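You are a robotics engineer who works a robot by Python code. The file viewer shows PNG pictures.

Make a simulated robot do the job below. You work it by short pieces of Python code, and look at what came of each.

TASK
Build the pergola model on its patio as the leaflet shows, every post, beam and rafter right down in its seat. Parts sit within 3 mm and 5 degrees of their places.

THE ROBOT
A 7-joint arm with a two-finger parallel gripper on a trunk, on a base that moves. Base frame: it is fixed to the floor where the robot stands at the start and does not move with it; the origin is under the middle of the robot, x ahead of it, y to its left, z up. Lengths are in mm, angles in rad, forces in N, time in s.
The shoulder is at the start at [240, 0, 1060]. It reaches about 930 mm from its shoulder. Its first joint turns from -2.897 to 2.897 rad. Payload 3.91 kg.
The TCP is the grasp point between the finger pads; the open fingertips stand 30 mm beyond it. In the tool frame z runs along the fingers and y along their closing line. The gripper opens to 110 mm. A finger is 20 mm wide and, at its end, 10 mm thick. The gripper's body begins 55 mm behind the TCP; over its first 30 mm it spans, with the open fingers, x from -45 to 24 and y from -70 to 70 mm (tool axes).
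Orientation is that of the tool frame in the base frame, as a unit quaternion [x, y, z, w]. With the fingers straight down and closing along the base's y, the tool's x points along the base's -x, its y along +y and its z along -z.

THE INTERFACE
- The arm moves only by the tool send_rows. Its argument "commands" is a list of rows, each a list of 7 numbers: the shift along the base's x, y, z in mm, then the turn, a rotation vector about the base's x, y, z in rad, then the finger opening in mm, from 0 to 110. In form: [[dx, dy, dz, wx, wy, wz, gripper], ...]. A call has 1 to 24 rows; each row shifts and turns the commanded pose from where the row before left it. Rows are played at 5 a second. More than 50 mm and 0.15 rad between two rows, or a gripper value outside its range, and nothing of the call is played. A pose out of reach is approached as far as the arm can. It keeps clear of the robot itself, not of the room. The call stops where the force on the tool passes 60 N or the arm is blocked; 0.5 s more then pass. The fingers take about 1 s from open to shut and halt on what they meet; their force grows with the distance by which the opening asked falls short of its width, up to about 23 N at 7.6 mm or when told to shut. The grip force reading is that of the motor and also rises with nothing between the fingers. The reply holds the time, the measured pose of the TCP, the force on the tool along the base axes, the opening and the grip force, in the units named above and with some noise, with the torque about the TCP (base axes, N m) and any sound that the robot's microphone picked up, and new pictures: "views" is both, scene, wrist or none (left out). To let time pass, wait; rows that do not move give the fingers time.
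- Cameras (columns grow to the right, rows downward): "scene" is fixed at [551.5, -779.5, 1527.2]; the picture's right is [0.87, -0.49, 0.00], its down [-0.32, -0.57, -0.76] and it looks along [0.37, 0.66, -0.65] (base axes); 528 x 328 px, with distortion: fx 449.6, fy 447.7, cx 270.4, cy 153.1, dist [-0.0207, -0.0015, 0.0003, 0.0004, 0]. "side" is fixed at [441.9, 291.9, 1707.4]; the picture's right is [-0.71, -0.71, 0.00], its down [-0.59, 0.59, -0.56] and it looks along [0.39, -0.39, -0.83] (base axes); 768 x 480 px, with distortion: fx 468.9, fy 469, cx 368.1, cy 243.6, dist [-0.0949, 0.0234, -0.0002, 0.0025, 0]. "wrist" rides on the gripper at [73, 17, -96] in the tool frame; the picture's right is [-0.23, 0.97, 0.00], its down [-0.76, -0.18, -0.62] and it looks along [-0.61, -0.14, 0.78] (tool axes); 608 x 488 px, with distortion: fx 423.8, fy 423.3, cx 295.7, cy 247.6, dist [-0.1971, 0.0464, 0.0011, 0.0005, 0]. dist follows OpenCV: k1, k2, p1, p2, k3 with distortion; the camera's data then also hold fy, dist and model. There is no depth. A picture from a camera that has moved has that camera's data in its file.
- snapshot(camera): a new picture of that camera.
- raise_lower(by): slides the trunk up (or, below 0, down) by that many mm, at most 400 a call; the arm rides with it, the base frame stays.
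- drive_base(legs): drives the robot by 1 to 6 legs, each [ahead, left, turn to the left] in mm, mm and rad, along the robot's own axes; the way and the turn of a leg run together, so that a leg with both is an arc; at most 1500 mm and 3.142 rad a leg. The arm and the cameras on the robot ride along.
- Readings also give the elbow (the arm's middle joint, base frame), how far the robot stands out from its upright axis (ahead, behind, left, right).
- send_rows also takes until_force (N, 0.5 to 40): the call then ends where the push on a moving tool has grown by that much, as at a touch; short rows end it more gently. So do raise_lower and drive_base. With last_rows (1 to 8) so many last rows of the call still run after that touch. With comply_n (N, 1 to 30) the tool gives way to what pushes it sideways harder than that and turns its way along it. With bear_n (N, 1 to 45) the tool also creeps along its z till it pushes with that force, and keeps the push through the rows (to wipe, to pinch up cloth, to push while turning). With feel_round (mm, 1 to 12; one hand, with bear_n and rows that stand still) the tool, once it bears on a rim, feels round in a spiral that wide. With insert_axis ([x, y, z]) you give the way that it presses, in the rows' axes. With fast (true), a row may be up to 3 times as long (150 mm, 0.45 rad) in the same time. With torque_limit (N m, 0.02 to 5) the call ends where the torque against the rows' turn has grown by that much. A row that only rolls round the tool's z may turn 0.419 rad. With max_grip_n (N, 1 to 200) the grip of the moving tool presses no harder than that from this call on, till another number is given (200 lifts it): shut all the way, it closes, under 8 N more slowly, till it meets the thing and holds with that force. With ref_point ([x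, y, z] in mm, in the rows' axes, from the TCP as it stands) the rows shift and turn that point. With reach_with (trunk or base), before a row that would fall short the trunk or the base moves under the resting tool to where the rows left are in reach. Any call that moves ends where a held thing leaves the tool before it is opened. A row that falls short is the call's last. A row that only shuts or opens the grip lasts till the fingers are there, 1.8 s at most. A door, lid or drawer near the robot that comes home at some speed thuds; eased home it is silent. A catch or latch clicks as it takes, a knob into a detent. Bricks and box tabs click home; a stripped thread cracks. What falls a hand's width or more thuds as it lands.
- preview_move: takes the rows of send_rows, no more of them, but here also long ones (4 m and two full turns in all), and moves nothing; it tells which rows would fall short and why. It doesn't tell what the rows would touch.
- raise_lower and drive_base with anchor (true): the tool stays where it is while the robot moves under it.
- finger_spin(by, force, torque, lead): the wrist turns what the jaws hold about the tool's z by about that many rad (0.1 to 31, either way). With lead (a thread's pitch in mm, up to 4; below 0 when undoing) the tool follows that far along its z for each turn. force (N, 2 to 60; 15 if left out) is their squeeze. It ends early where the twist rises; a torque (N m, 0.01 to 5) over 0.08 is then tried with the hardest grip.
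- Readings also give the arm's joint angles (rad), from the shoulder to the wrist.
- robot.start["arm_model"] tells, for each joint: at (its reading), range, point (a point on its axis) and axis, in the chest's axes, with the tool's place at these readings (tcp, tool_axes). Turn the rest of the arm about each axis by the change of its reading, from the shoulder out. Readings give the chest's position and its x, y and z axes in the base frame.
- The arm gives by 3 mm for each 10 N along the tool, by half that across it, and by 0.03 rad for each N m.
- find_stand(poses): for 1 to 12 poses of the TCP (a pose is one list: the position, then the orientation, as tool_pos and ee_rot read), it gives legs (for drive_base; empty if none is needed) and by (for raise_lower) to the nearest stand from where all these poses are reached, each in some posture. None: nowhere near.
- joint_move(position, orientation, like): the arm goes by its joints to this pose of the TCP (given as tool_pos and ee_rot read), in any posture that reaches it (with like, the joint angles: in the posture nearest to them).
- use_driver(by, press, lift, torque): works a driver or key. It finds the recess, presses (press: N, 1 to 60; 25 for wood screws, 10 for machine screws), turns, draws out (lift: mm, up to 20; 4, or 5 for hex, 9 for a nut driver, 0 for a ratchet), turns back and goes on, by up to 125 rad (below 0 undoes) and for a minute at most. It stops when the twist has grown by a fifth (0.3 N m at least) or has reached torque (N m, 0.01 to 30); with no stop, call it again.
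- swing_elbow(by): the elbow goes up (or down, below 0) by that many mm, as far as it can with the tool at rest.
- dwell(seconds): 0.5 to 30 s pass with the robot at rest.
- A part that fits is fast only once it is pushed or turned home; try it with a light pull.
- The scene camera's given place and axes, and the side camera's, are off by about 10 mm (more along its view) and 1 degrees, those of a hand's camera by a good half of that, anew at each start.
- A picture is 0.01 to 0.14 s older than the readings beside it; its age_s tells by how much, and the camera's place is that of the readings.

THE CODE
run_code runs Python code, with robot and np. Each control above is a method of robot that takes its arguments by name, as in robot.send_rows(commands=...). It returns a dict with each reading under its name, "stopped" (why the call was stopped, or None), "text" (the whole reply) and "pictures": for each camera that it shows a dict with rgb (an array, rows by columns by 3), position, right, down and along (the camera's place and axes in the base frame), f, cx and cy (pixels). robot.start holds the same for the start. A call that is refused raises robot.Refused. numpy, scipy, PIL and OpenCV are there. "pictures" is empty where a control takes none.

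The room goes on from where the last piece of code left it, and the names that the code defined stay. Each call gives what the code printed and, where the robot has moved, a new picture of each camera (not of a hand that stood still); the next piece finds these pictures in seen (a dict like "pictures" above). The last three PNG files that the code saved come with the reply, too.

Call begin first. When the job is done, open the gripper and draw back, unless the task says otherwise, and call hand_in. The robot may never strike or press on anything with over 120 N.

Request:
begin()

```text
The code runs in /workdir/runs/start0.
clock: 0.0
tool_pos: [553.3, -45.2, 1093.8]
ee_rot: [0.0, 1.0, 0.0, -0.001]
force: [-0.2, 0.7, 0.2]
wrist_torque: [0.0, 0.01, 0.01]
finger_gap: 109.9
gripper_force: 0.0
joint angles: [-1.141, 2.012, 1.045, 2.178, 0.909, 1.7, 1.939]
elbow: [400.6, 276.4, 1228.5]
trunk travel left (down, up): [-575.0, 107.0]
robot x, y, heading: [0.6, 0.8, -0.003]
stands out: [601.0, 340.0, 344.0, 340.0]
chest position: [140.0, 0.6, 1059.4]
chest axes: [[1.0, 0.0, 0.0], [0.0, 1.0, 0.0], [0.0, 0.0, 1.0]]
at 0 s; pictures: scene, wrist, side
```

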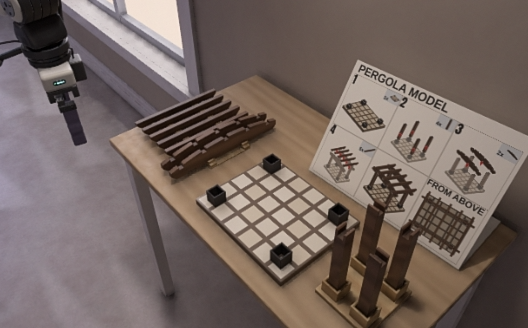

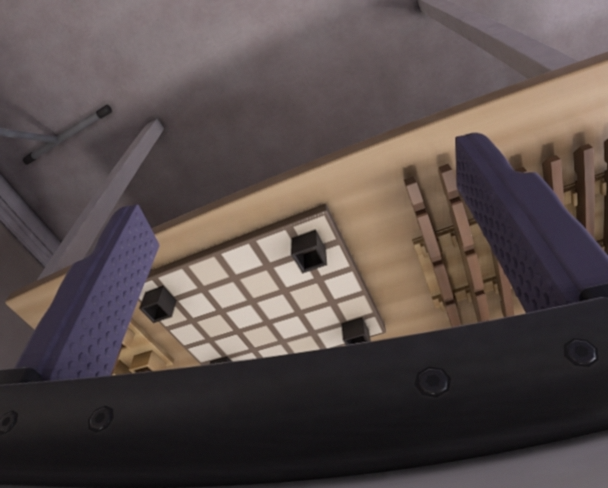

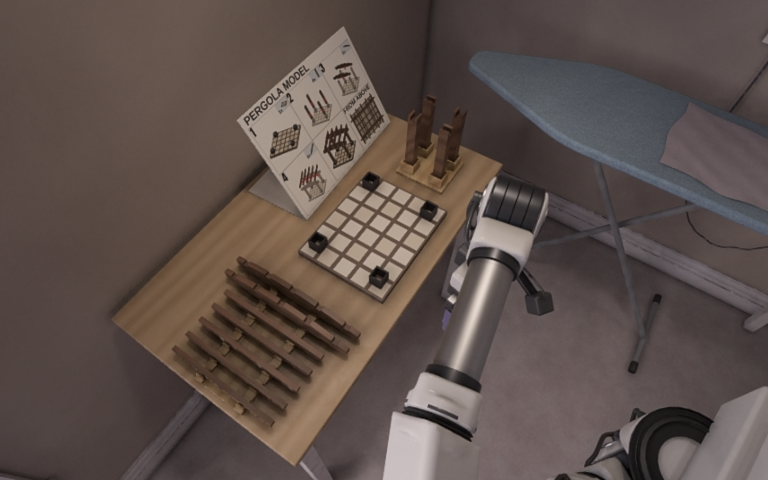

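```python
import cv2, json
from PIL import Image
s=robot.start
print(s.keys())
for k,v in s.items():
    if k not in('pictures','text'): print(k,v)
for c,p in s['pictures'].items():
    print(c,{k:v for k,v in p.items() if k!='rgb'})
def crop(p,box,z,name):
    im=Image.fromarray(p['rgb'] if isinstance(p,dict) else p).crop(box)
    im=im.resize((int(im.width*z),int(im.height*z)),Image.BICUBIC); im.save(name)
crop(s['pictures']['scene'],(300,50,528,280),5,'a.png')
crop(s['pictures']['side'],(225,15,480,230),5,'b.png')
crop(s['pictures']['side'],(160,160,460,440),4,'c.png')
```

```text
dict_keys(['stopped', 'text', 'clock', 'tool_pos', 'ee_rot', 'force', 'wrist_torque', 'finger_gap', 'gripper_force', 'joint angles', 'elbow', 'trunk travel left (down, up)', 'robot x, y, heading', 'stands out', 'chest position', 'chest axes', 'pictures', 'arm_model'])
stopped None
clock 0.0
tool_pos [553.3, -45.2, 1093.8]
ee_rot [0.0, 1.0, 0.0, -0.001]
force [-0.2, 0.7, 0.2]
wrist_torque [0.0, 0.01, 0.01]
finger_gap 109.9
gripper_force 0.0
joint angles [-1.141, 2.012, 1.045, 2.178, 0.909, 1.7, 1.939]
elbow [400.6, 276.4, 1228.5]
trunk travel left (down, up) [-575.0, 107.0]
robot x, y, heading [0.6, 0.8, -0.003]
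stands out [601.0, 340.0, 344.0, 340.0]
chest position [140.0, 0.6, 1059.4]
chest axes [[1.0, 0.0, 0.0], [0.0, 1.0, 0.0], [0.0, 0.0, 1.0]]
arm_model {'at': [-1.14179, 2.01167, 1.04493, 2.17869, 0.90879, 1.70047, 1.93976], 'range': [[-2.86234, 2.86234], [-1.15192, 2.16421], [-2.56563, 2.56563], [0.03491, 2.56563], [-2.86234, 2.86234], [-2.00713, 2.00713], [-3.00197, 3.00197]], 'point': [[100.0, 0.0, 100.0], [100.0, 0.0, 0.0], [140.6, 88.8, 46.1], [260.0, 276.5, 169.7], [326.2, 182.6, 206.0], [413.7, -43.8, 237.6], [413.7, -43.8, 167.6]], 'axis': [[0.0, 0.0, -1.0], [0.9094, -0.416, 0.0], [0.3762, 0.8224, 0.4268], [0.6101, 0.1268, -0.7821], [0.3575, -0.925, 0.1289], [0.9327, 0.3606, 0.0001], [0.0, 0.0004, -1.0]], 'slides': [False, False, False, False, False, False, False], 'tcp': [413.7, -43.8, 32.6], 'tool_axes': [[-1.0, 0.0, 0.0], [0.0, 1.0, 0.0004], [0.0, 0.0004, -1.0]]}
scene {'position': array([ 551.5, -779.5, 1527.2]), 'right': array([ 0.8693, -0.4944,  0.    ]), 'down': array([-0.3231, -0.5682, -0.7568]), 'along': array([ 0.3741,  0.6578, -0.6536]), 'f': 449.6, 'cx': 270.4, 'cy': 153.1, 'fy': 447.7, 'dist': array([-0.0207, -0.0015,  0.0003,  0.0004,  0.    ]), 'model': 'radial', 'age_s': 0.083}
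wrist {'position': array([ 480.6,  -26.6, 1187.9]), 'right': array([0.2271, 0.9738, 0.0018]), 'down': array([ 0.7612, -0.1786,  0.6235]), 'along': array([ 0.6075, -0.1403, -0.7818]), 'f': 423.8, 'cx': 295.7, 'cy': 247.6, 'fy': 423.3, 'dist': array([-0.1971,  0.0464,  0.0011,  0.0005,  0.    ]), 'model': 'radial', 'age_s': 0.105}
side {'position': array([ 441.9,  291.9, 1707.4]), 'right': array([-0.7062, -0.708 ,  0.    ]), 'down': array([-0.5886,  0.5871, -0.5558]), 'along': array([ 0.3935, -0.3925, -0.8313]), 'f': 468.9, 'cx': 368.1, 'cy': 243.6, 'fy': 469.0, 'dist': array([-0.0949,  0.0234, -0.0002,  0.0025,  0.    ]), 'model': 'radial', 'age_s': 0.101}
at 0 s; pictures: a.png, b.png, c.png
```

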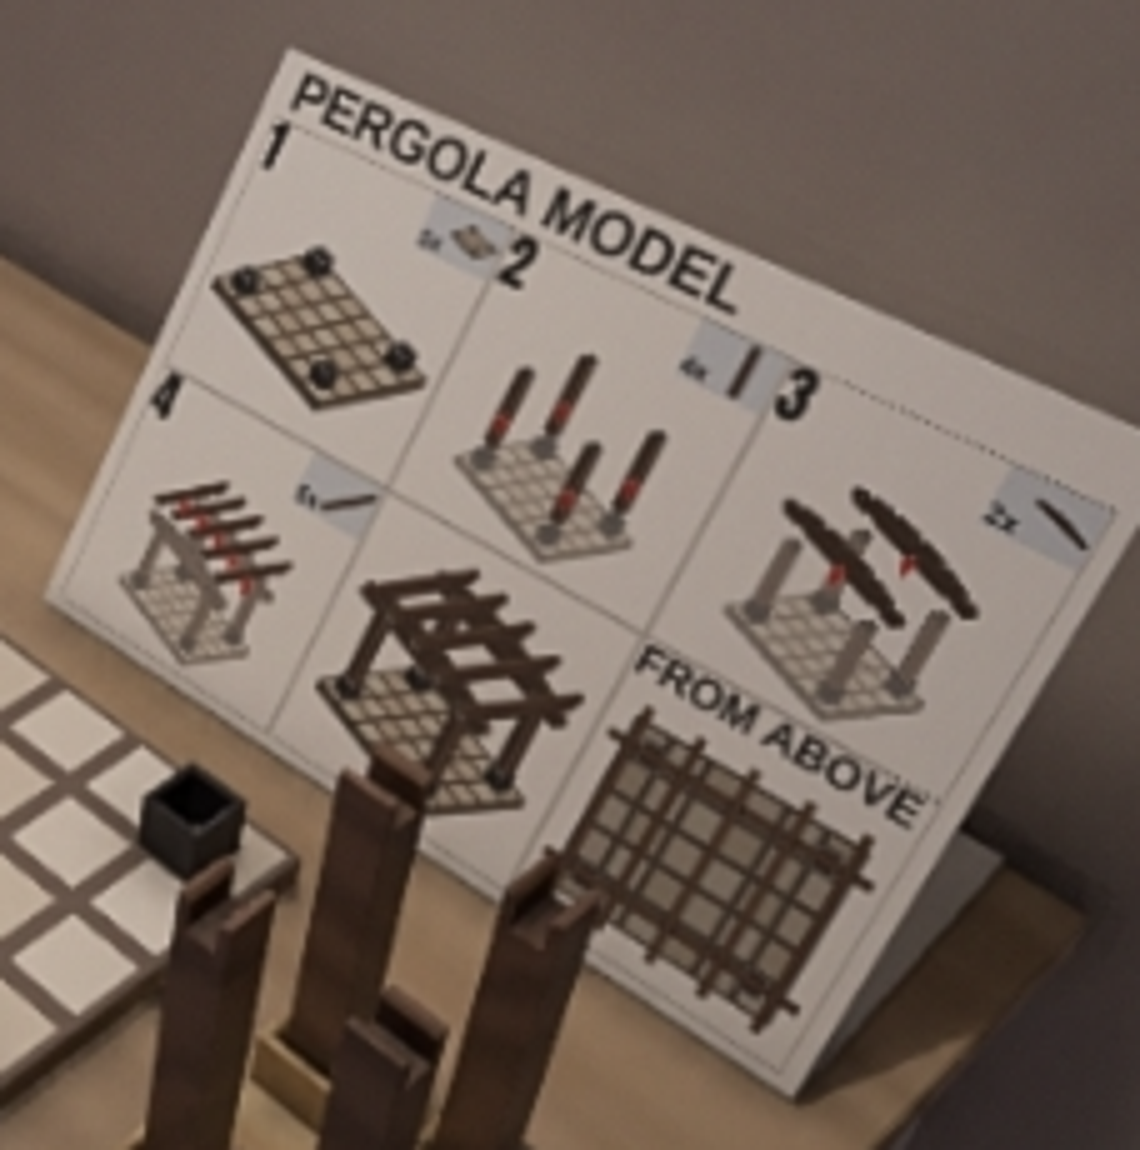

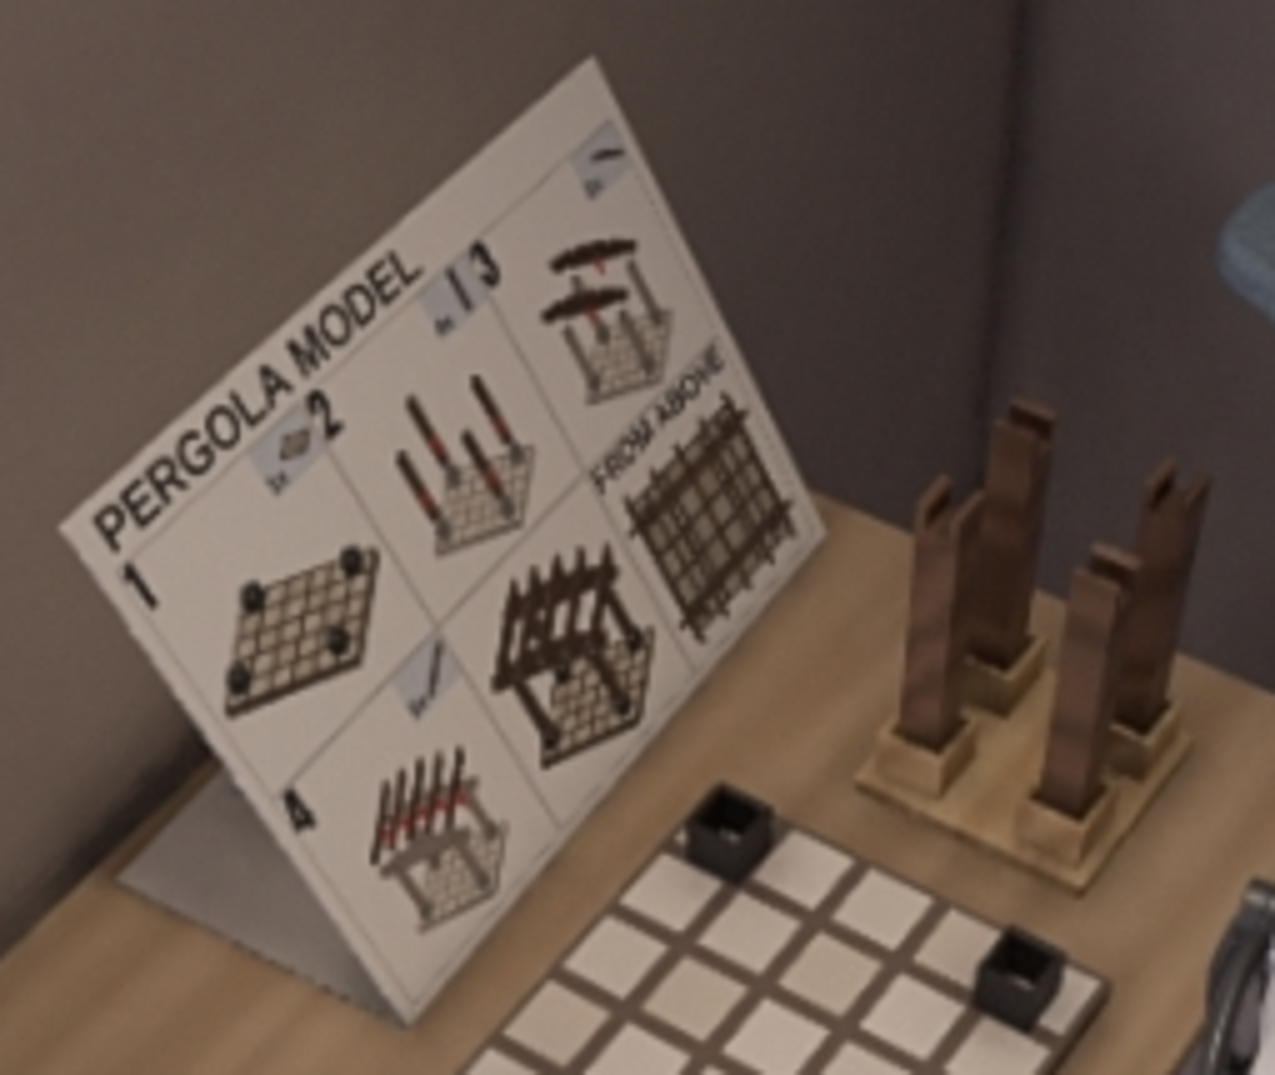

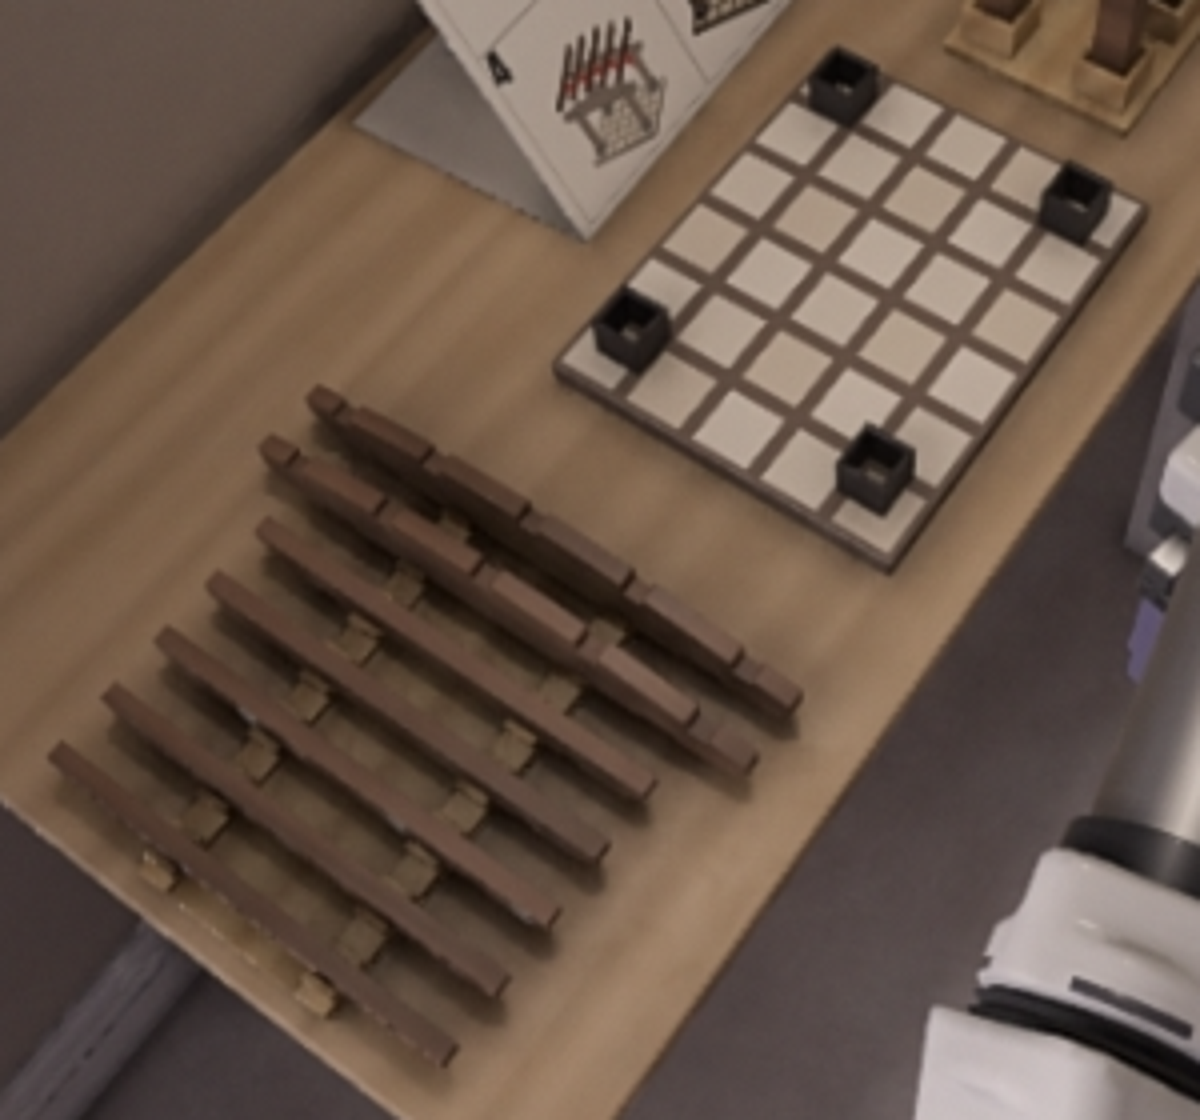

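```python
from scipy.spatial.transform import Rotation as Rot
from scipy.optimize import least_squares
np.set_printoptions(precision=2,suppress=True,linewidth=150)
def Kof(p): return np.array([[p['f'],0,p['cx']],[0,p['fy'],p['cy']],[0,0,1.]])
def Rof(p):
    R=np.array([p['right'],p['down'],p['along']],float); u,_,vt=np.linalg.svd(R); return u@vt
def ray(p,uv):
    n=cv2.undistortPointsIter(np.array([[uv]],float),Kof(p),np.array(p['dist'],float),None,None,(3,100,1e-9))[0,0]
    d=Rof(p).T@np.array([n[0],n[1],1]); return np.array(p['position'],float),d/np.linalg.norm(d)
def proj(p,X):
    X=np.atleast_2d(np.array(X,float)); Xc=(X-p['position'])@Rof(p).T
    return cv2.projectPoints(Xc,np.zeros(3),np.zeros(3),Kof(p),np.array(p['dist'],float))[0][:,0]
def onz(p,uv,z):
    o,d=ray(p,uv); return o+d*(z-o[2])/d[2]
def tri(obs):
    A=np.zeros((3,3));b=np.zeros(3);rs=[]
    for p,uv in obs:
        o,d=ray(p,uv);M=np.eye(3)-np.outer(d,d);A+=M;b+=M@o;rs.append((o,M))
    X=np.linalg.solve(A,b); return X,[round(float(np.linalg.norm(M@(X-o))),1) for o,M in rs]
S0=s['pictures']['scene'];D0=s['pictures']['side'];W0=s['pictures']['wrist']
for n,a,b,w in [('NL sock',(216,190),(379,273),(309,252)),('FL',(271.5,158),(318,239),(356,328)),('FR',(338,210),(371,179),None),('NR',(280.5,251),(429,208),(157,303)),
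    ('patio NL',(196,200),(382.5,299),(325,207)),('patio NR',(279,281),(446,211),None),('table NL',(110,139),(296,464),None),('table FL',(257,75),(113,320),None),('table NR',None,(502,165),(6,302)),
    ('leaf TL',(357.5,60),(237,120),None),('leaf BL',(309.5,169),(306,219),None),('leaf BR',(459,269),(390,122),None),
    ('post NL',(345,229),(446,128),None),('post FL',(377,206),(415,115),None),('post FR',(412,228),(430,98),None),('post NR',(379,256),(460,112),None),
    ('beam0 near',(166,168),(358,335),(409,174)),('beam0 far',(275,121),(239,259),None),('raft near',(136,123),(272,423),None),('raft far',(215,90),(174,347),None)]:
    obs=[(p,uv) for p,uv in((S0,a),(D0,b),(W0,w)) if uv]
    print(n,*tri(obs))
crop(S0,(120,70,300,200),6,'a.png')
```

```text
NL sock [798.56 -91.66 795.45] [1.9, 7.6, 8.6]
FL [964.12 -56.09 790.16] [2.1, 9.9, 11.1]
FR [1004.83 -282.28  799.28] [2.6, 2.6]
NR [ 840.92 -312.02  794.06] [0.4, 7.1, 7.0]
patio NL [758.78 -63.93 761.38] [3.9, 7.3, 9.2]
patio NR [ 812.91 -357.63  772.7 ] [2.6, 2.6]
table NL [641.13 293.96 733.85] [2.7, 2.7]
table FL [1172.64  403.3   728.75] [1.3, 1.3]
table NR [ 820.53 -604.55  750.76] [5.7, 5.7]
leaf TL [1200.5   -61.45 1008.87] [7.2, 7.2]
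leaf BL [1055.38  -99.84  751.37] [3.6, 3.6]
leaf BR [1148.28 -506.27  759.05] [3.1, 3.1]
post NL [ 898.42 -424.14  949.43] [3.8, 3.8]
post FL [ 980.75 -408.08  946.63] [4.6, 4.6]
post FR [ 994.86 -478.2   950.83] [3.6, 3.6]
post NR [ 912.09 -493.71  948.17] [3.3, 3.3]
beam0 near [725.11  40.03 789.37] [1.6, 5.1, 6.4]
beam0 far [1067.55   97.85  770.43] [2.6, 2.6]
raft near [720.74 278.24 772.06] [0.5, 0.5]
raft far [988.48 331.41 768.3 ] [2.9, 2.9]
at 0 s; pictures: a.png
```

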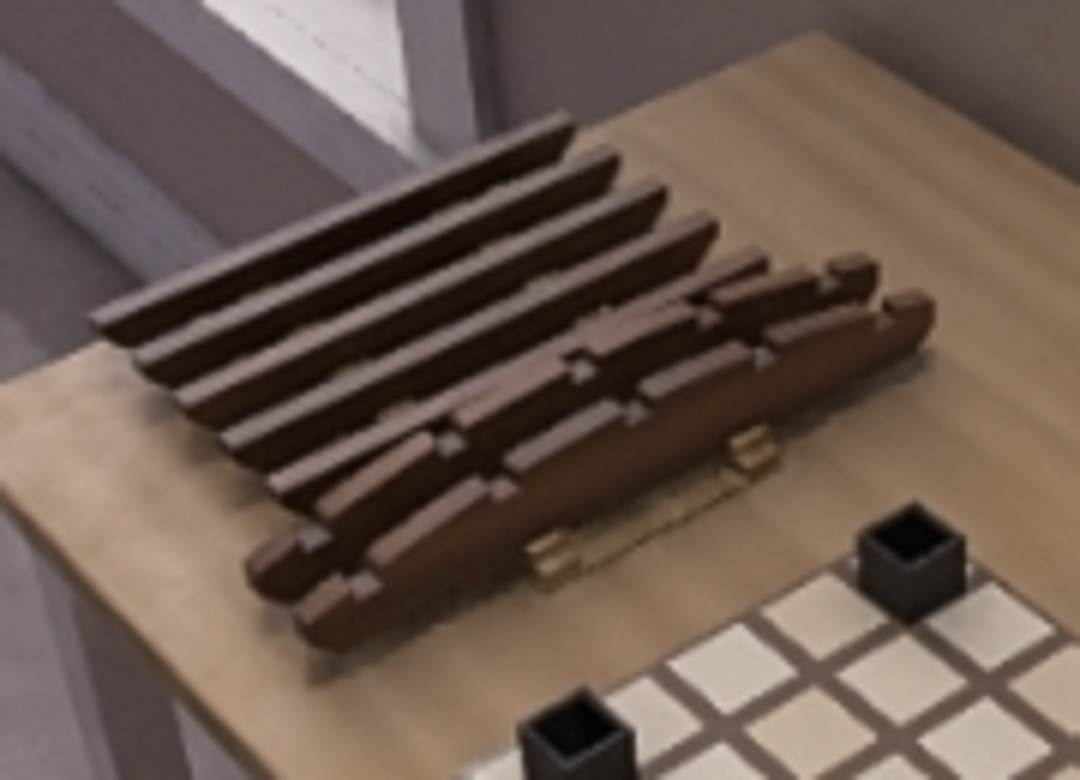

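```python
for uv in [(635,372),(658,298),(644,335)]: print('foot',onz(D0,uv,10))
for uv in [(26,160),(107,109)]: print('foot w',onz(W0,uv,10))
for uv in [(472,62),(540,125),(600,160),(767,235)]: print('board',onz(D0,uv,850))
print('leg',onz(W0,(157,122),0),onz(W0,(422,5),0),onz(S0,(168,294),0))
for uv in [(296,464),(502,165),(113,320),(395,116)]: print('table',onz(D0,uv,750))
for uv in [(110,139),(257,75),(518,231)]: print('table',onz(S0,uv,750))
def Rtool(yaw,tilt=0):
    # yaw 0: tool x along -x, y along +y
    return Rot.from_rotvec([0,0,yaw])*Rot.from_rotvec([0,-tilt,0])*Rot.from_quat([0,1,0,0])
P=[list(p)+list(Rtool(y).as_quat()) for p,y in [((995,-480,1080),0.2),((995,-480,900),0.2),((855,305,780),0.2),((1005,-282,1050),0.2),((985,-170,950),0.2+1.57),((900,70,790),0.2)]]
print(robot.find_stand(poses=[[float(x) for x in p] for p in P])['text'])
```

```text
foot [ 118.65 -810.71   10.  ]
foot [  200.46 -1170.73    10.  ]
foot [ 165.64 -974.69   10.  ]
foot w [  827.94 -1024.53    10.  ]
foot w [ 754.35 -663.54   10.  ]
board [1095.11 -804.51  850.  ]
board [ 793.04 -713.11  850.  ]
board [ 610.96 -715.16  850.  ]
board [ 200.81 -795.81  850.  ]
leg [ 839.08 -534.85    0.  ] [685.76 267.19   0.  ] [677.21 232.53   0.  ]
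table [635.17 293.76 750.  ]
table [ 818.12 -611.17  750.  ]
table [1158.39  400.94  750.  ]
table [1166.7  -545.69  750.  ]
table [641.92 272.97 750.  ]
table [1154.48  370.7   750.  ]
table [1341.78 -498.34  750.  ]
legs: [[300.0, -150.0, 0.0]]
by: 100.0
at 0 s; pictures: scene, wrist, side
```

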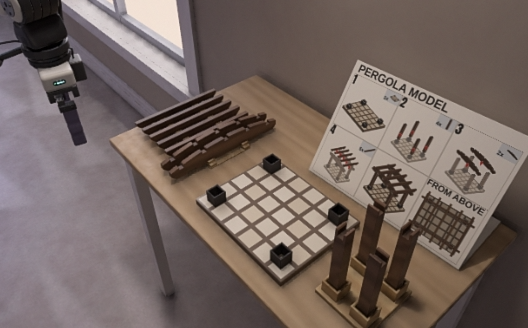

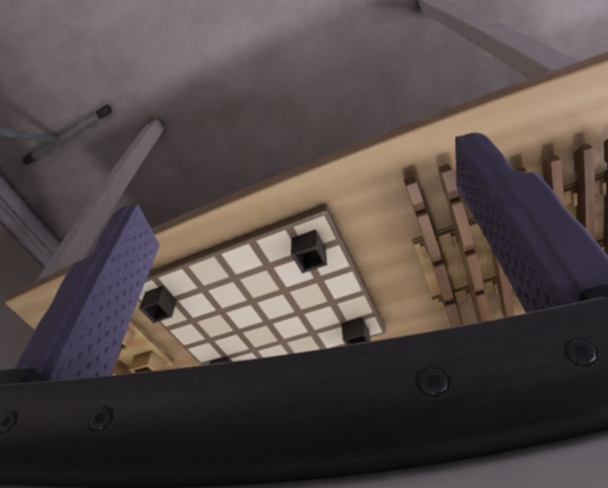

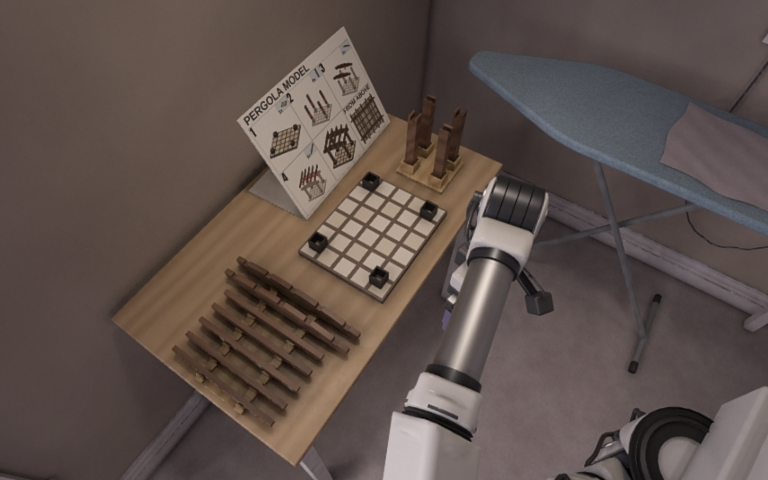

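```python
r=robot.raise_lower(by=70); print(r['text'])
r=robot.drive_base(legs=[[0,0,0.2],[240,-230,0]]); print(r['text'])
```

```text
clock: 1.4
tool_pos: [553.9, -42.8, 1162.1]
ee_rot: [0.0, 1.0, 0.0, -0.001]
force: [0.3, -1.1, -0.5]
wrist_torque: [-0.01, 0.04, -0.04]
finger_gap: 109.9
gripper_force: 0.0
joint angles: [-1.143, 2.012, 1.045, 2.178, 0.908, 1.7, 1.941]
elbow: [399.9, 276.6, 1302.4]
trunk travel left (down, up): [-645.0, 37.0]
robot x, y, heading: [0.6, 0.8, -0.003]
stands out: [601.0, 340.0, 344.0, 340.0]
chest position: [139.7, 0.4, 1128.9]
chest axes: [[1.0, 0.0, -0.0002], [0.0, 1.0, -0.0001], [0.0002, 0.0001, 1.0]]
clock: 4.7
tool_pos: [829.0, -113.2, 1162.4]
ee_rot: [-0.099, 0.995, 0.0, 0.0]
force: [-0.8, -0.4, 0.5]
wrist_torque: [0.02, -0.01, 0.0]
finger_gap: 109.9
gripper_force: 0.0
joint angles: [-1.143, 2.014, 1.044, 2.176, 0.908, 1.702, 1.943]
elbow: [613.2, 170.4, 1298.3]
trunk travel left (down, up): [-644.0, 38.0]
robot x, y, heading: [281.1, -182.6, 0.197]
stands out: [600.0, 340.0, 344.0, 340.0]
chest position: [414.5, -152.1, 1128.9]
chest axes: [[0.9802, 0.1978, 0.0004], [-0.1978, 0.9802, -0.0005], [-0.0005, 0.0004, 1.0]]
at 5 s; pictures: scene, wrist, side
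```

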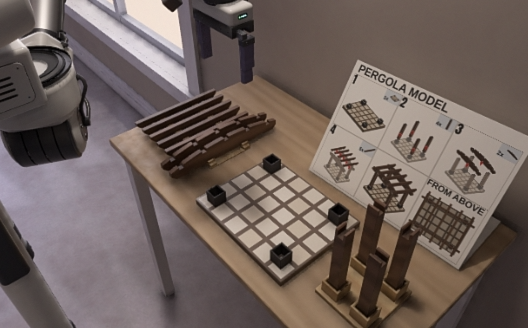

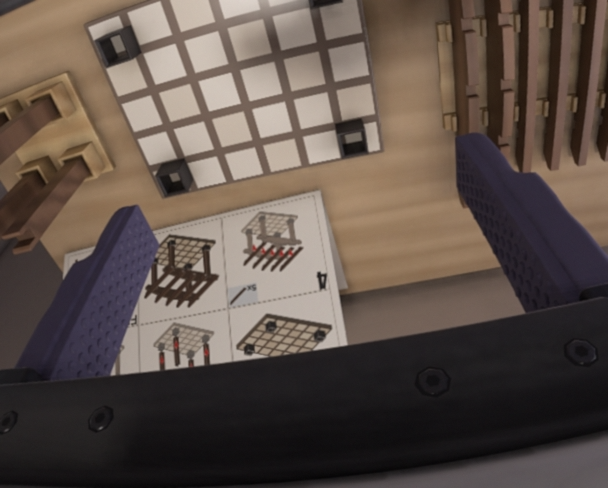

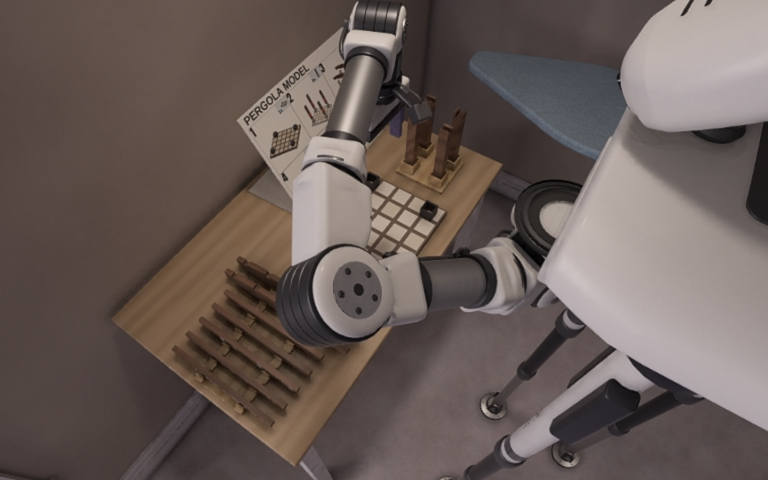

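```python
for i in range(6):
    r=robot.snapshot(camera='wrist'); p=r['pictures']['wrist']
    print(r.get('tool_pos'),r.get('ee_rot'),p['position'],np.round(p['right'],4).tolist(),np.round(p['along'],4).tolist(),r.get('joint angles'))
print(r['text'])
for i in range(4):
    r=robot.dwell(seconds=0.5); print(r['tool_pos'],r['ee_rot'],r['force'],r['wrist_torque'])
print(r['text'])
```

```text
None None [ 752.5 -111.1 1259.5] [0.0307, 0.9996, 0.0001] [0.6222, -0.0191, -0.7826] None
None None [ 752.5 -111.1 1259.5] [0.0307, 0.9996, 0.0001] [0.6222, -0.0191, -0.7826] None
None None [ 752.5 -111.1 1259.5] [0.0307, 0.9996, 0.0001] [0.6222, -0.0191, -0.7826] None
None None [ 752.5 -111.1 1259.5] [0.0307, 0.9996, 0.0001] [0.6222, -0.0191, -0.7826] None
None None [ 752.5 -111.1 1259.5] [0.0307, 0.9996, 0.0001] [0.6222, -0.0191, -0.7826] None
None None [ 752.5 -111.1 1259.5] [0.0307, 0.9996, 0.0001] [0.6222, -0.0191, -0.7826] None
taken
[829.3, -112.9, 1162.1] [-0.099, 0.995, 0.0, 0.0] [0.9, 1.0, 0.0] [-0.04, 0.02, 0.01]
[829.3, -112.9, 1162.1] [-0.099, 0.995, 0.0, 0.0] [0.2, 0.4, -0.2] [-0.02, 0.04, 0.01]
[829.3, -112.9, 1162.1] [-0.099, 0.995, 0.0, 0.0] [0.6, -0.6, -0.1] [0.02, -0.04, 0.0]
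[829.3, -112.9, 1162.1] [-0.099, 0.995, 0.0, 0.0] [0.0, 0.6, -0.7] [-0.01, 0.01, 0.0]
clock: 6.7
tool_pos: [829.3, -112.9, 1162.1]
ee_rot: [-0.099, 0.995, 0.0, 0.0]
force: [0.0, 0.6, -0.7]
mean force: [0.08, 0.17, 0.17]
wrist_torque: [-0.01, 0.01, 0.0]
finger_gap: 109.9
gripper_force: 0.1
joint angles: [-1.143, 2.014, 1.044, 2.176, 0.908, 1.702, 1.943]
elbow: [611.2, 169.2, 1297.5]
trunk travel left (down, up): [-644.0, 38.0]
robot x, y, heading: [281.5, -182.9, 0.197]
stands out: [601.0, 340.0, 344.0, 340.0]
chest position: [414.6, -151.4, 1129.5]
chest axes: [[0.9803, 0.1977, 0.0], [-0.1977, 0.9803, 0.0], [0.0, 0.0, 1.0]]
at 7 s; pictures: scene, wrist, side
```

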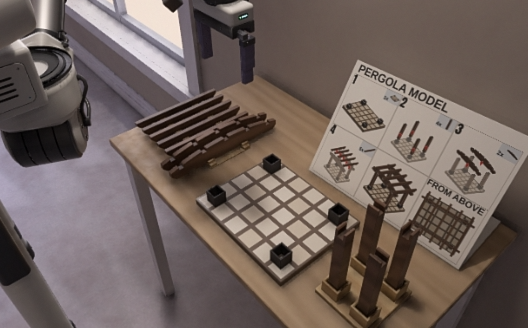

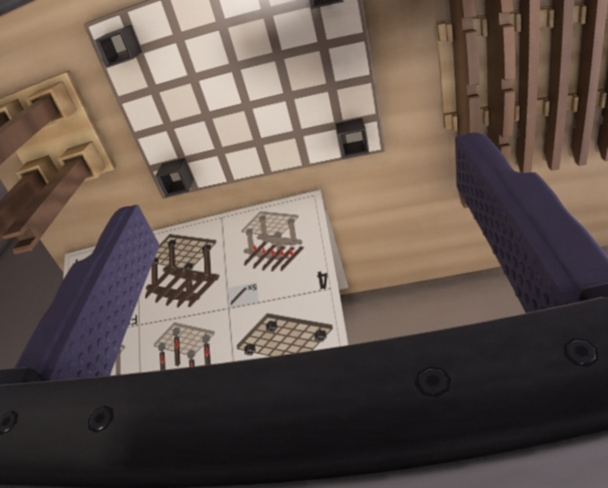

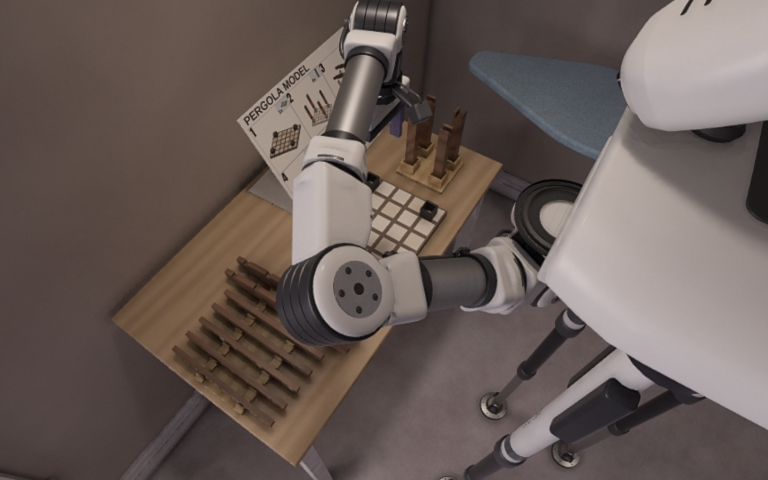

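```python
LOG=[];V={}
class St: pass
st=St(); st.g=110
# nominal hand-eye, from start (tool exactly down, yaw ~0)
def upd(r):
    st.r=r; st.p=np.array(r['tool_pos'],float); st.R=Rot.from_quat(r['ee_rot']); return r
def wshot(name=None):
    p=robot.snapshot(camera='wrist')['pictures']['wrist']; p=dict(p); p['tp']=st.p.copy(); p['tq']=st.R.as_quat(); p['cp']=st.cp.copy(); p['cq']=st.cR.as_quat()
    if name: V[name]=p
    return p
upd(robot.dwell(seconds=0.5)); st.cp=st.p.copy(); st.cR=st.R
def rows_to(p,R,g,step=35,astep=0.12,ease=True):
    d=np.array(p,float)-st.cp; w=(R*st.cR.inv()).as_rotvec()
    n=max(1,int(np.ceil(max(np.linalg.norm(d)/step,np.linalg.norm(w)/astep))))
    if ease and n>=2: f=np.array([0.25,0.6]+[1]*(n-1)+[0.6,0.25])
    else: f=np.ones(n)
    f=f/f.sum()
    return [[float(x) for x in list(d*k)+list(w*k)+[g]] for k in f]
def play(rows,**kw):
    for i in range(0,len(rows),24):
        ch=rows[i:i+24]; r=upd(robot.send_rows(commands=ch,**kw))
        if r['stopped']:
            print('STOPPED:',r['stopped']); return r
        for c in ch:
            st.cp=st.cp+c[:3]; st.cR=Rot.from_rotvec(c[3:6])*st.cR
    return r
def go(p=None,R=None,g=None,step=35,astep=0.12,hold=1,**kw):
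    if p is None:p=st.cp
    if R is None:R=st.cR
    if g is not None: st.g=g
    rows=rows_to(p,R,st.g,step,astep)+[[0,0,0,0,0,0,st.g]]*hold
    r=play(rows,**kw)
    if r['stopped']: raise RuntimeError(r['text'])
    return r
def save(p,name,z=2,box=None): crop(p,box or (0,0,608,400),z,name)
Y0=0.2
U=np.array([np.cos(Y0),np.sin(Y0),0]);Vv=np.array([-np.sin(Y0),np.cos(Y0),0]);Z=np.array([0,0,1.])
def rep(p):
    Rc=Rot.from_quat(p['cq'])
    print('cmd',p['cp'],'tp-cmd',p['tp']-p['cp'],'cam in cmd',Rc.inv().apply(p['position']-p['cp']),'rot',np.round((Rc.inv()*Rot.from_matrix(Rof(p).T)).as_rotvec(),4).tolist(),st.r['joint angles'])
rep(wshot('c0'))
for i,(p,y,t) in enumerate([((800,-200,1050),0.2,0),((820,-200,950),0.2,0),((880,-190,980),0.2,-0.25)]):
    go(p,Rtool(y,t)); rep(wshot(f'c{i+1}')); save(V[f'c{i+1}'],f'{i}.png')
print(st.r['text'])
```

```text
cmd [ 829.3 -112.9 1162.1] tp-cmd [0. 0. 0.] cam in cmd [ 72.45  17.62 -96.6 ] rot [-0.4783, -0.6028, 1.7239] [-1.143, 2.014, 1.044, 2.176, 0.908, 1.702, 1.943]
cmd [ 800. -200. 1050.] tp-cmd [ 0.2 -1.2  0.7] cam in cmd [ 73.64  17.27 -96.6 ] rot [-0.4804, -0.6015, 1.7258] [-0.88, 1.904, 1.25, 2.419, 1.115, 1.524, 1.559]
cmd [ 820. -200.  950.] tp-cmd [-0.7 -2.6  0.9] cam in cmd [ 74.43  15.39 -95.3 ] rot [-0.4788, -0.6036, 1.7245] [-0.806, 1.81, 1.571, 2.435, 1.414, 1.391, 1.527]
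cmd [ 880. -190.  980.] tp-cmd [-0.2  0.2 -0.4] cam in cmd [ 73.94  17.56 -94.03] rot [-0.4816, -0.6023, 1.7237] [-0.745, 1.766, 1.546, 2.094, 1.148, 1.553, 1.808]
clock: 12.4
tool_pos: [879.8, -189.8, 979.6]
ee_rot: [-0.099, 0.987, -0.012, -0.123]
force: [-0.2, -0.5, 0.1]
wrist_torque: [-0.04, 0.03, -0.01]
finger_gap: 109.9
gripper_force: 0.1
joint angles: [-0.745, 1.766, 1.546, 2.094, 1.148, 1.553, 1.808]
elbow: [748.9, 130.8, 1200.6]
joints allow a turn about the tool's z of: [1.222, -4.887]
trunk travel left (down, up): [-644.0, 38.0]
robot x, y, heading: [281.5, -183.0, 0.197]
stands out: [689.0, 340.0, 340.0, 340.0]
chest position: [414.7, -151.5, 1129.6]
chest axes: [[0.9803, 0.1977, -0.0001], [-0.1977, 0.9803, 0.0001], [0.0001, -0.0001, 1.0]]
at 12 s; pictures: scene, wrist, side, 0.png, 1.png, 2.png
```

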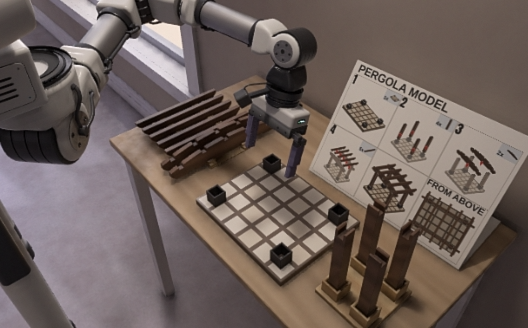

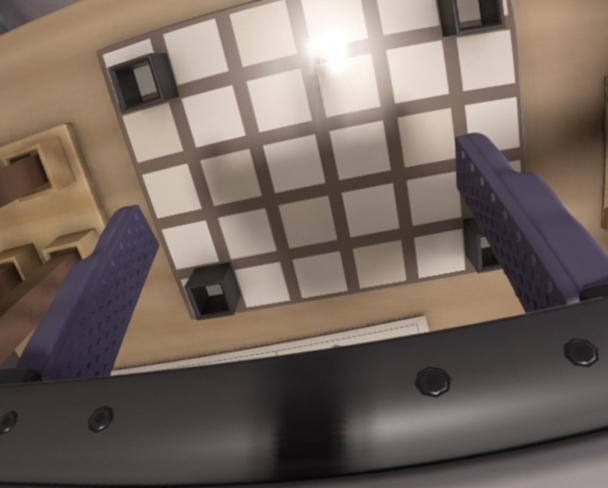

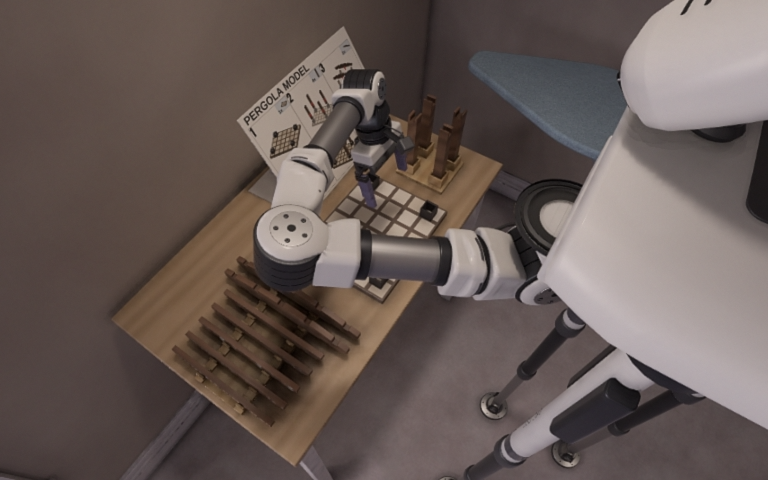

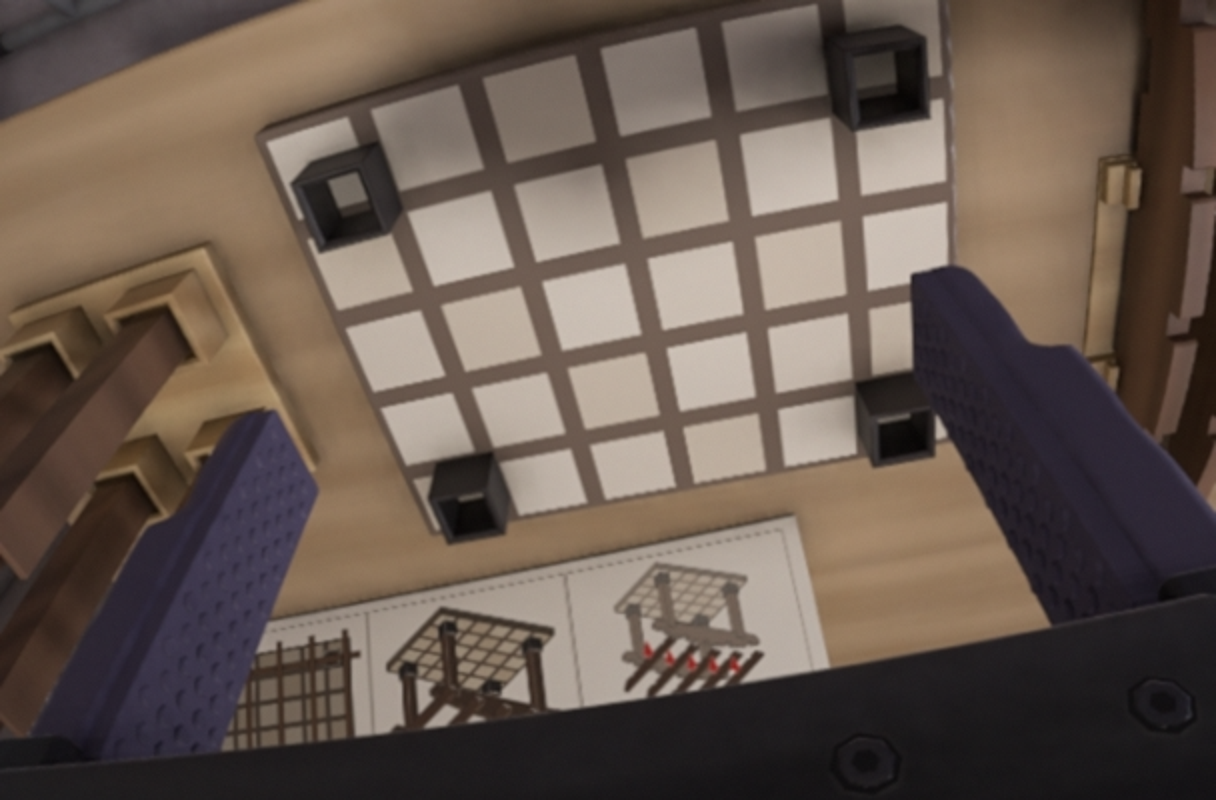

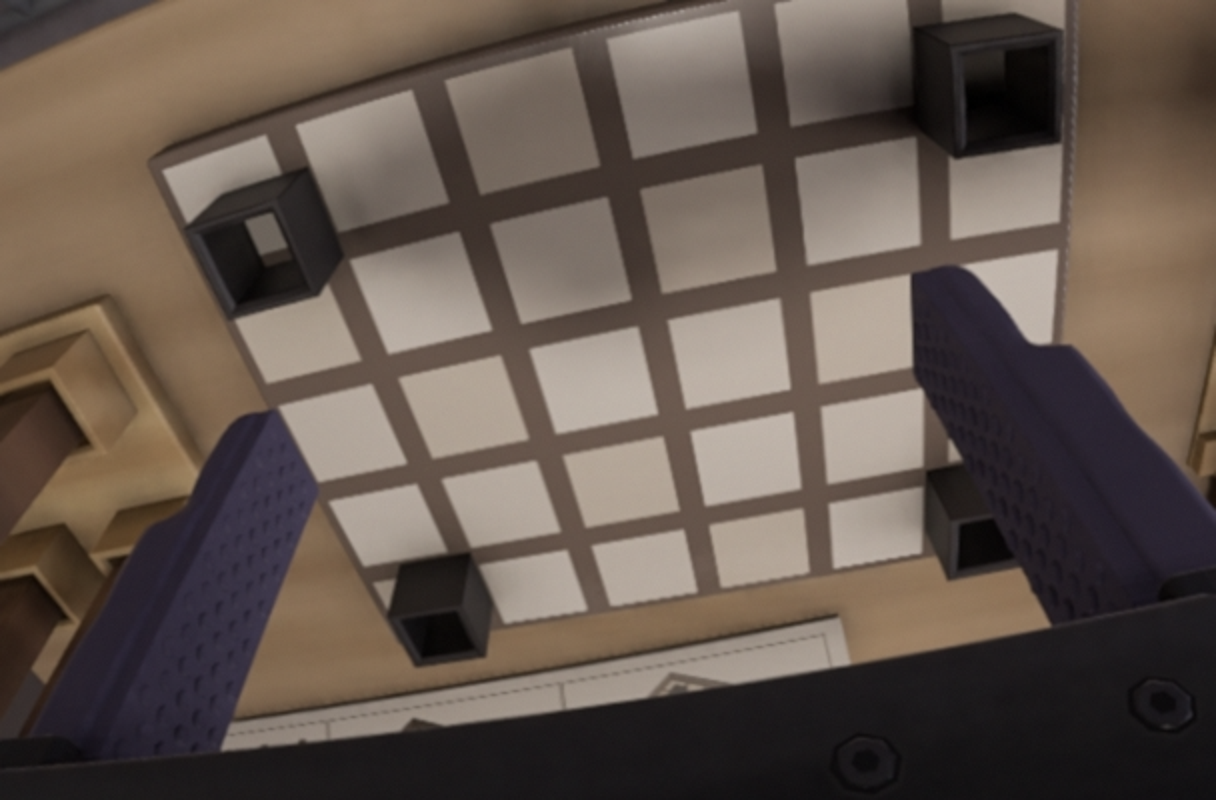

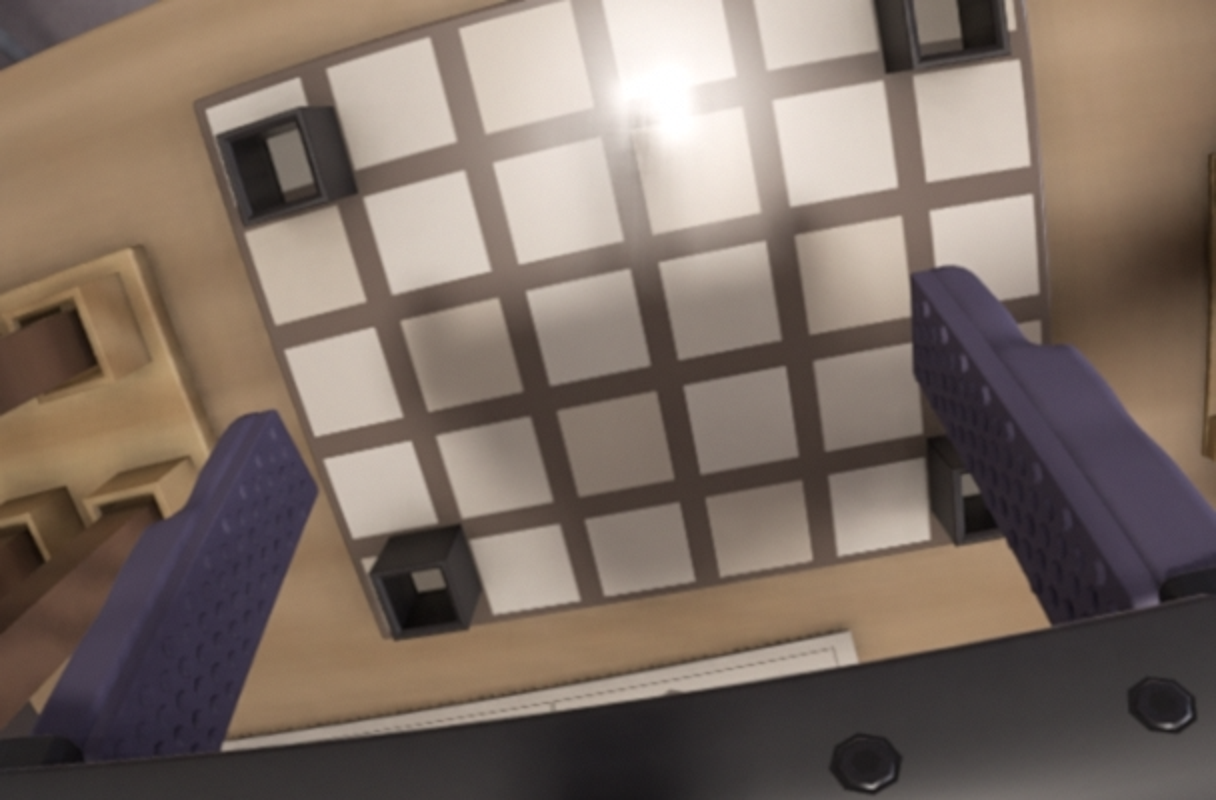

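```python
C=np.array([902,-185,0.])
def uvz(u,v,z): return C+U*u+Vv*v+Z*z
L=[(uvz(-60,-40,1030),0.2+0.8,0),(uvz(0,-80,1030),0.2+np.pi/2,0),(uvz(0,-30,980),0.2+np.pi/2,0),(uvz(40,-30,1040),0.2+2.4,0),(uvz(60,0,1040),0.2+np.pi,0)]
for i,(p,y,t) in enumerate(L):
    go(p,Rtool(y,t),hold=3); rep(wshot(f'c{i+4}')); save(V[f'c{i+4}'],f'{i}.png')
print(st.r['text'])
```

```text
cmd [ 851.14 -236.12 1030.  ] tp-cmd [ 0.86 -0.28  0.8 ] cam in cmd [ 72.73  14.67 -95.4 ] rot [-0.4765, -0.6043, 1.7259] [-0.696, 1.883, 1.391, 2.262, 1.216, 1.503, 0.759]
cmd [ 917.89 -263.41 1030.  ] tp-cmd [-0.19  0.61 -1.9 ] cam in cmd [ 73.68  15.54 -95.7 ] rot [-0.4829, -0.605, 1.7241] [-0.552, 1.922, 1.497, 2.03, 1.222, 1.482, 0.094]
cmd [ 907.96 -214.4   980.  ] tp-cmd [ 0.64 -0.8  -1.2 ] cam in cmd [ 74.07  17.63 -94.4 ] rot [-0.481, -0.6043, 1.7262] [-0.681, 1.862, 1.573, 2.138, 1.323, 1.415, 0.134]
cmd [ 947.16 -206.46 1040.  ] tp-cmd [ 0.64 -0.84  1.2 ] cam in cmd [ 73.1   16.88 -95.9 ] rot [-0.4812, -0.6033, 1.7253] [-0.66, 1.876, 1.456, 1.969, 1.244, 1.557, -0.583]
cmd [ 960.8  -173.08 1040.  ] tp-cmd [ 1.7  -0.72 -0.3 ] cam in cmd [ 73.55  18.7  -95.8 ] rot [-0.481, -0.6021, 1.7241] [-0.723, 1.89, 1.477, 1.936, 1.236, 1.541, -1.225]
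clock: 25.1
tool_pos: [962.5, -173.8, 1039.7]
ee_rot: [0.995, 0.1, -0.001, 0.002]
force: [-0.1, 0.1, -0.7]
mean force: [-0.04, 0.21, -0.12]
wrist_torque: [0.01, 0.03, 0.0]
finger_gap: 109.9
gripper_force: 0.0
joint angles: [-0.723, 1.89, 1.477, 1.936, 1.236, 1.541, -1.225]
elbow: [745.9, 119.5, 1242.1]
joints allow a turn about the tool's z of: [4.189, -1.745]
trunk travel left (down, up): [-644.0, 38.0]
robot x, y, heading: [281.5, -182.9, 0.197]
stands out: [773.0, 340.0, 340.0, 340.0]
chest position: [415.0, -152.5, 1128.0]
chest axes: [[0.9803, 0.1977, 0.0], [-0.1977, 0.9803, 0.0], [0.0, 0.0, 1.0]]
at 25 s; pictures: scene, wrist, side, 2.png, 3.png, 4.png
```

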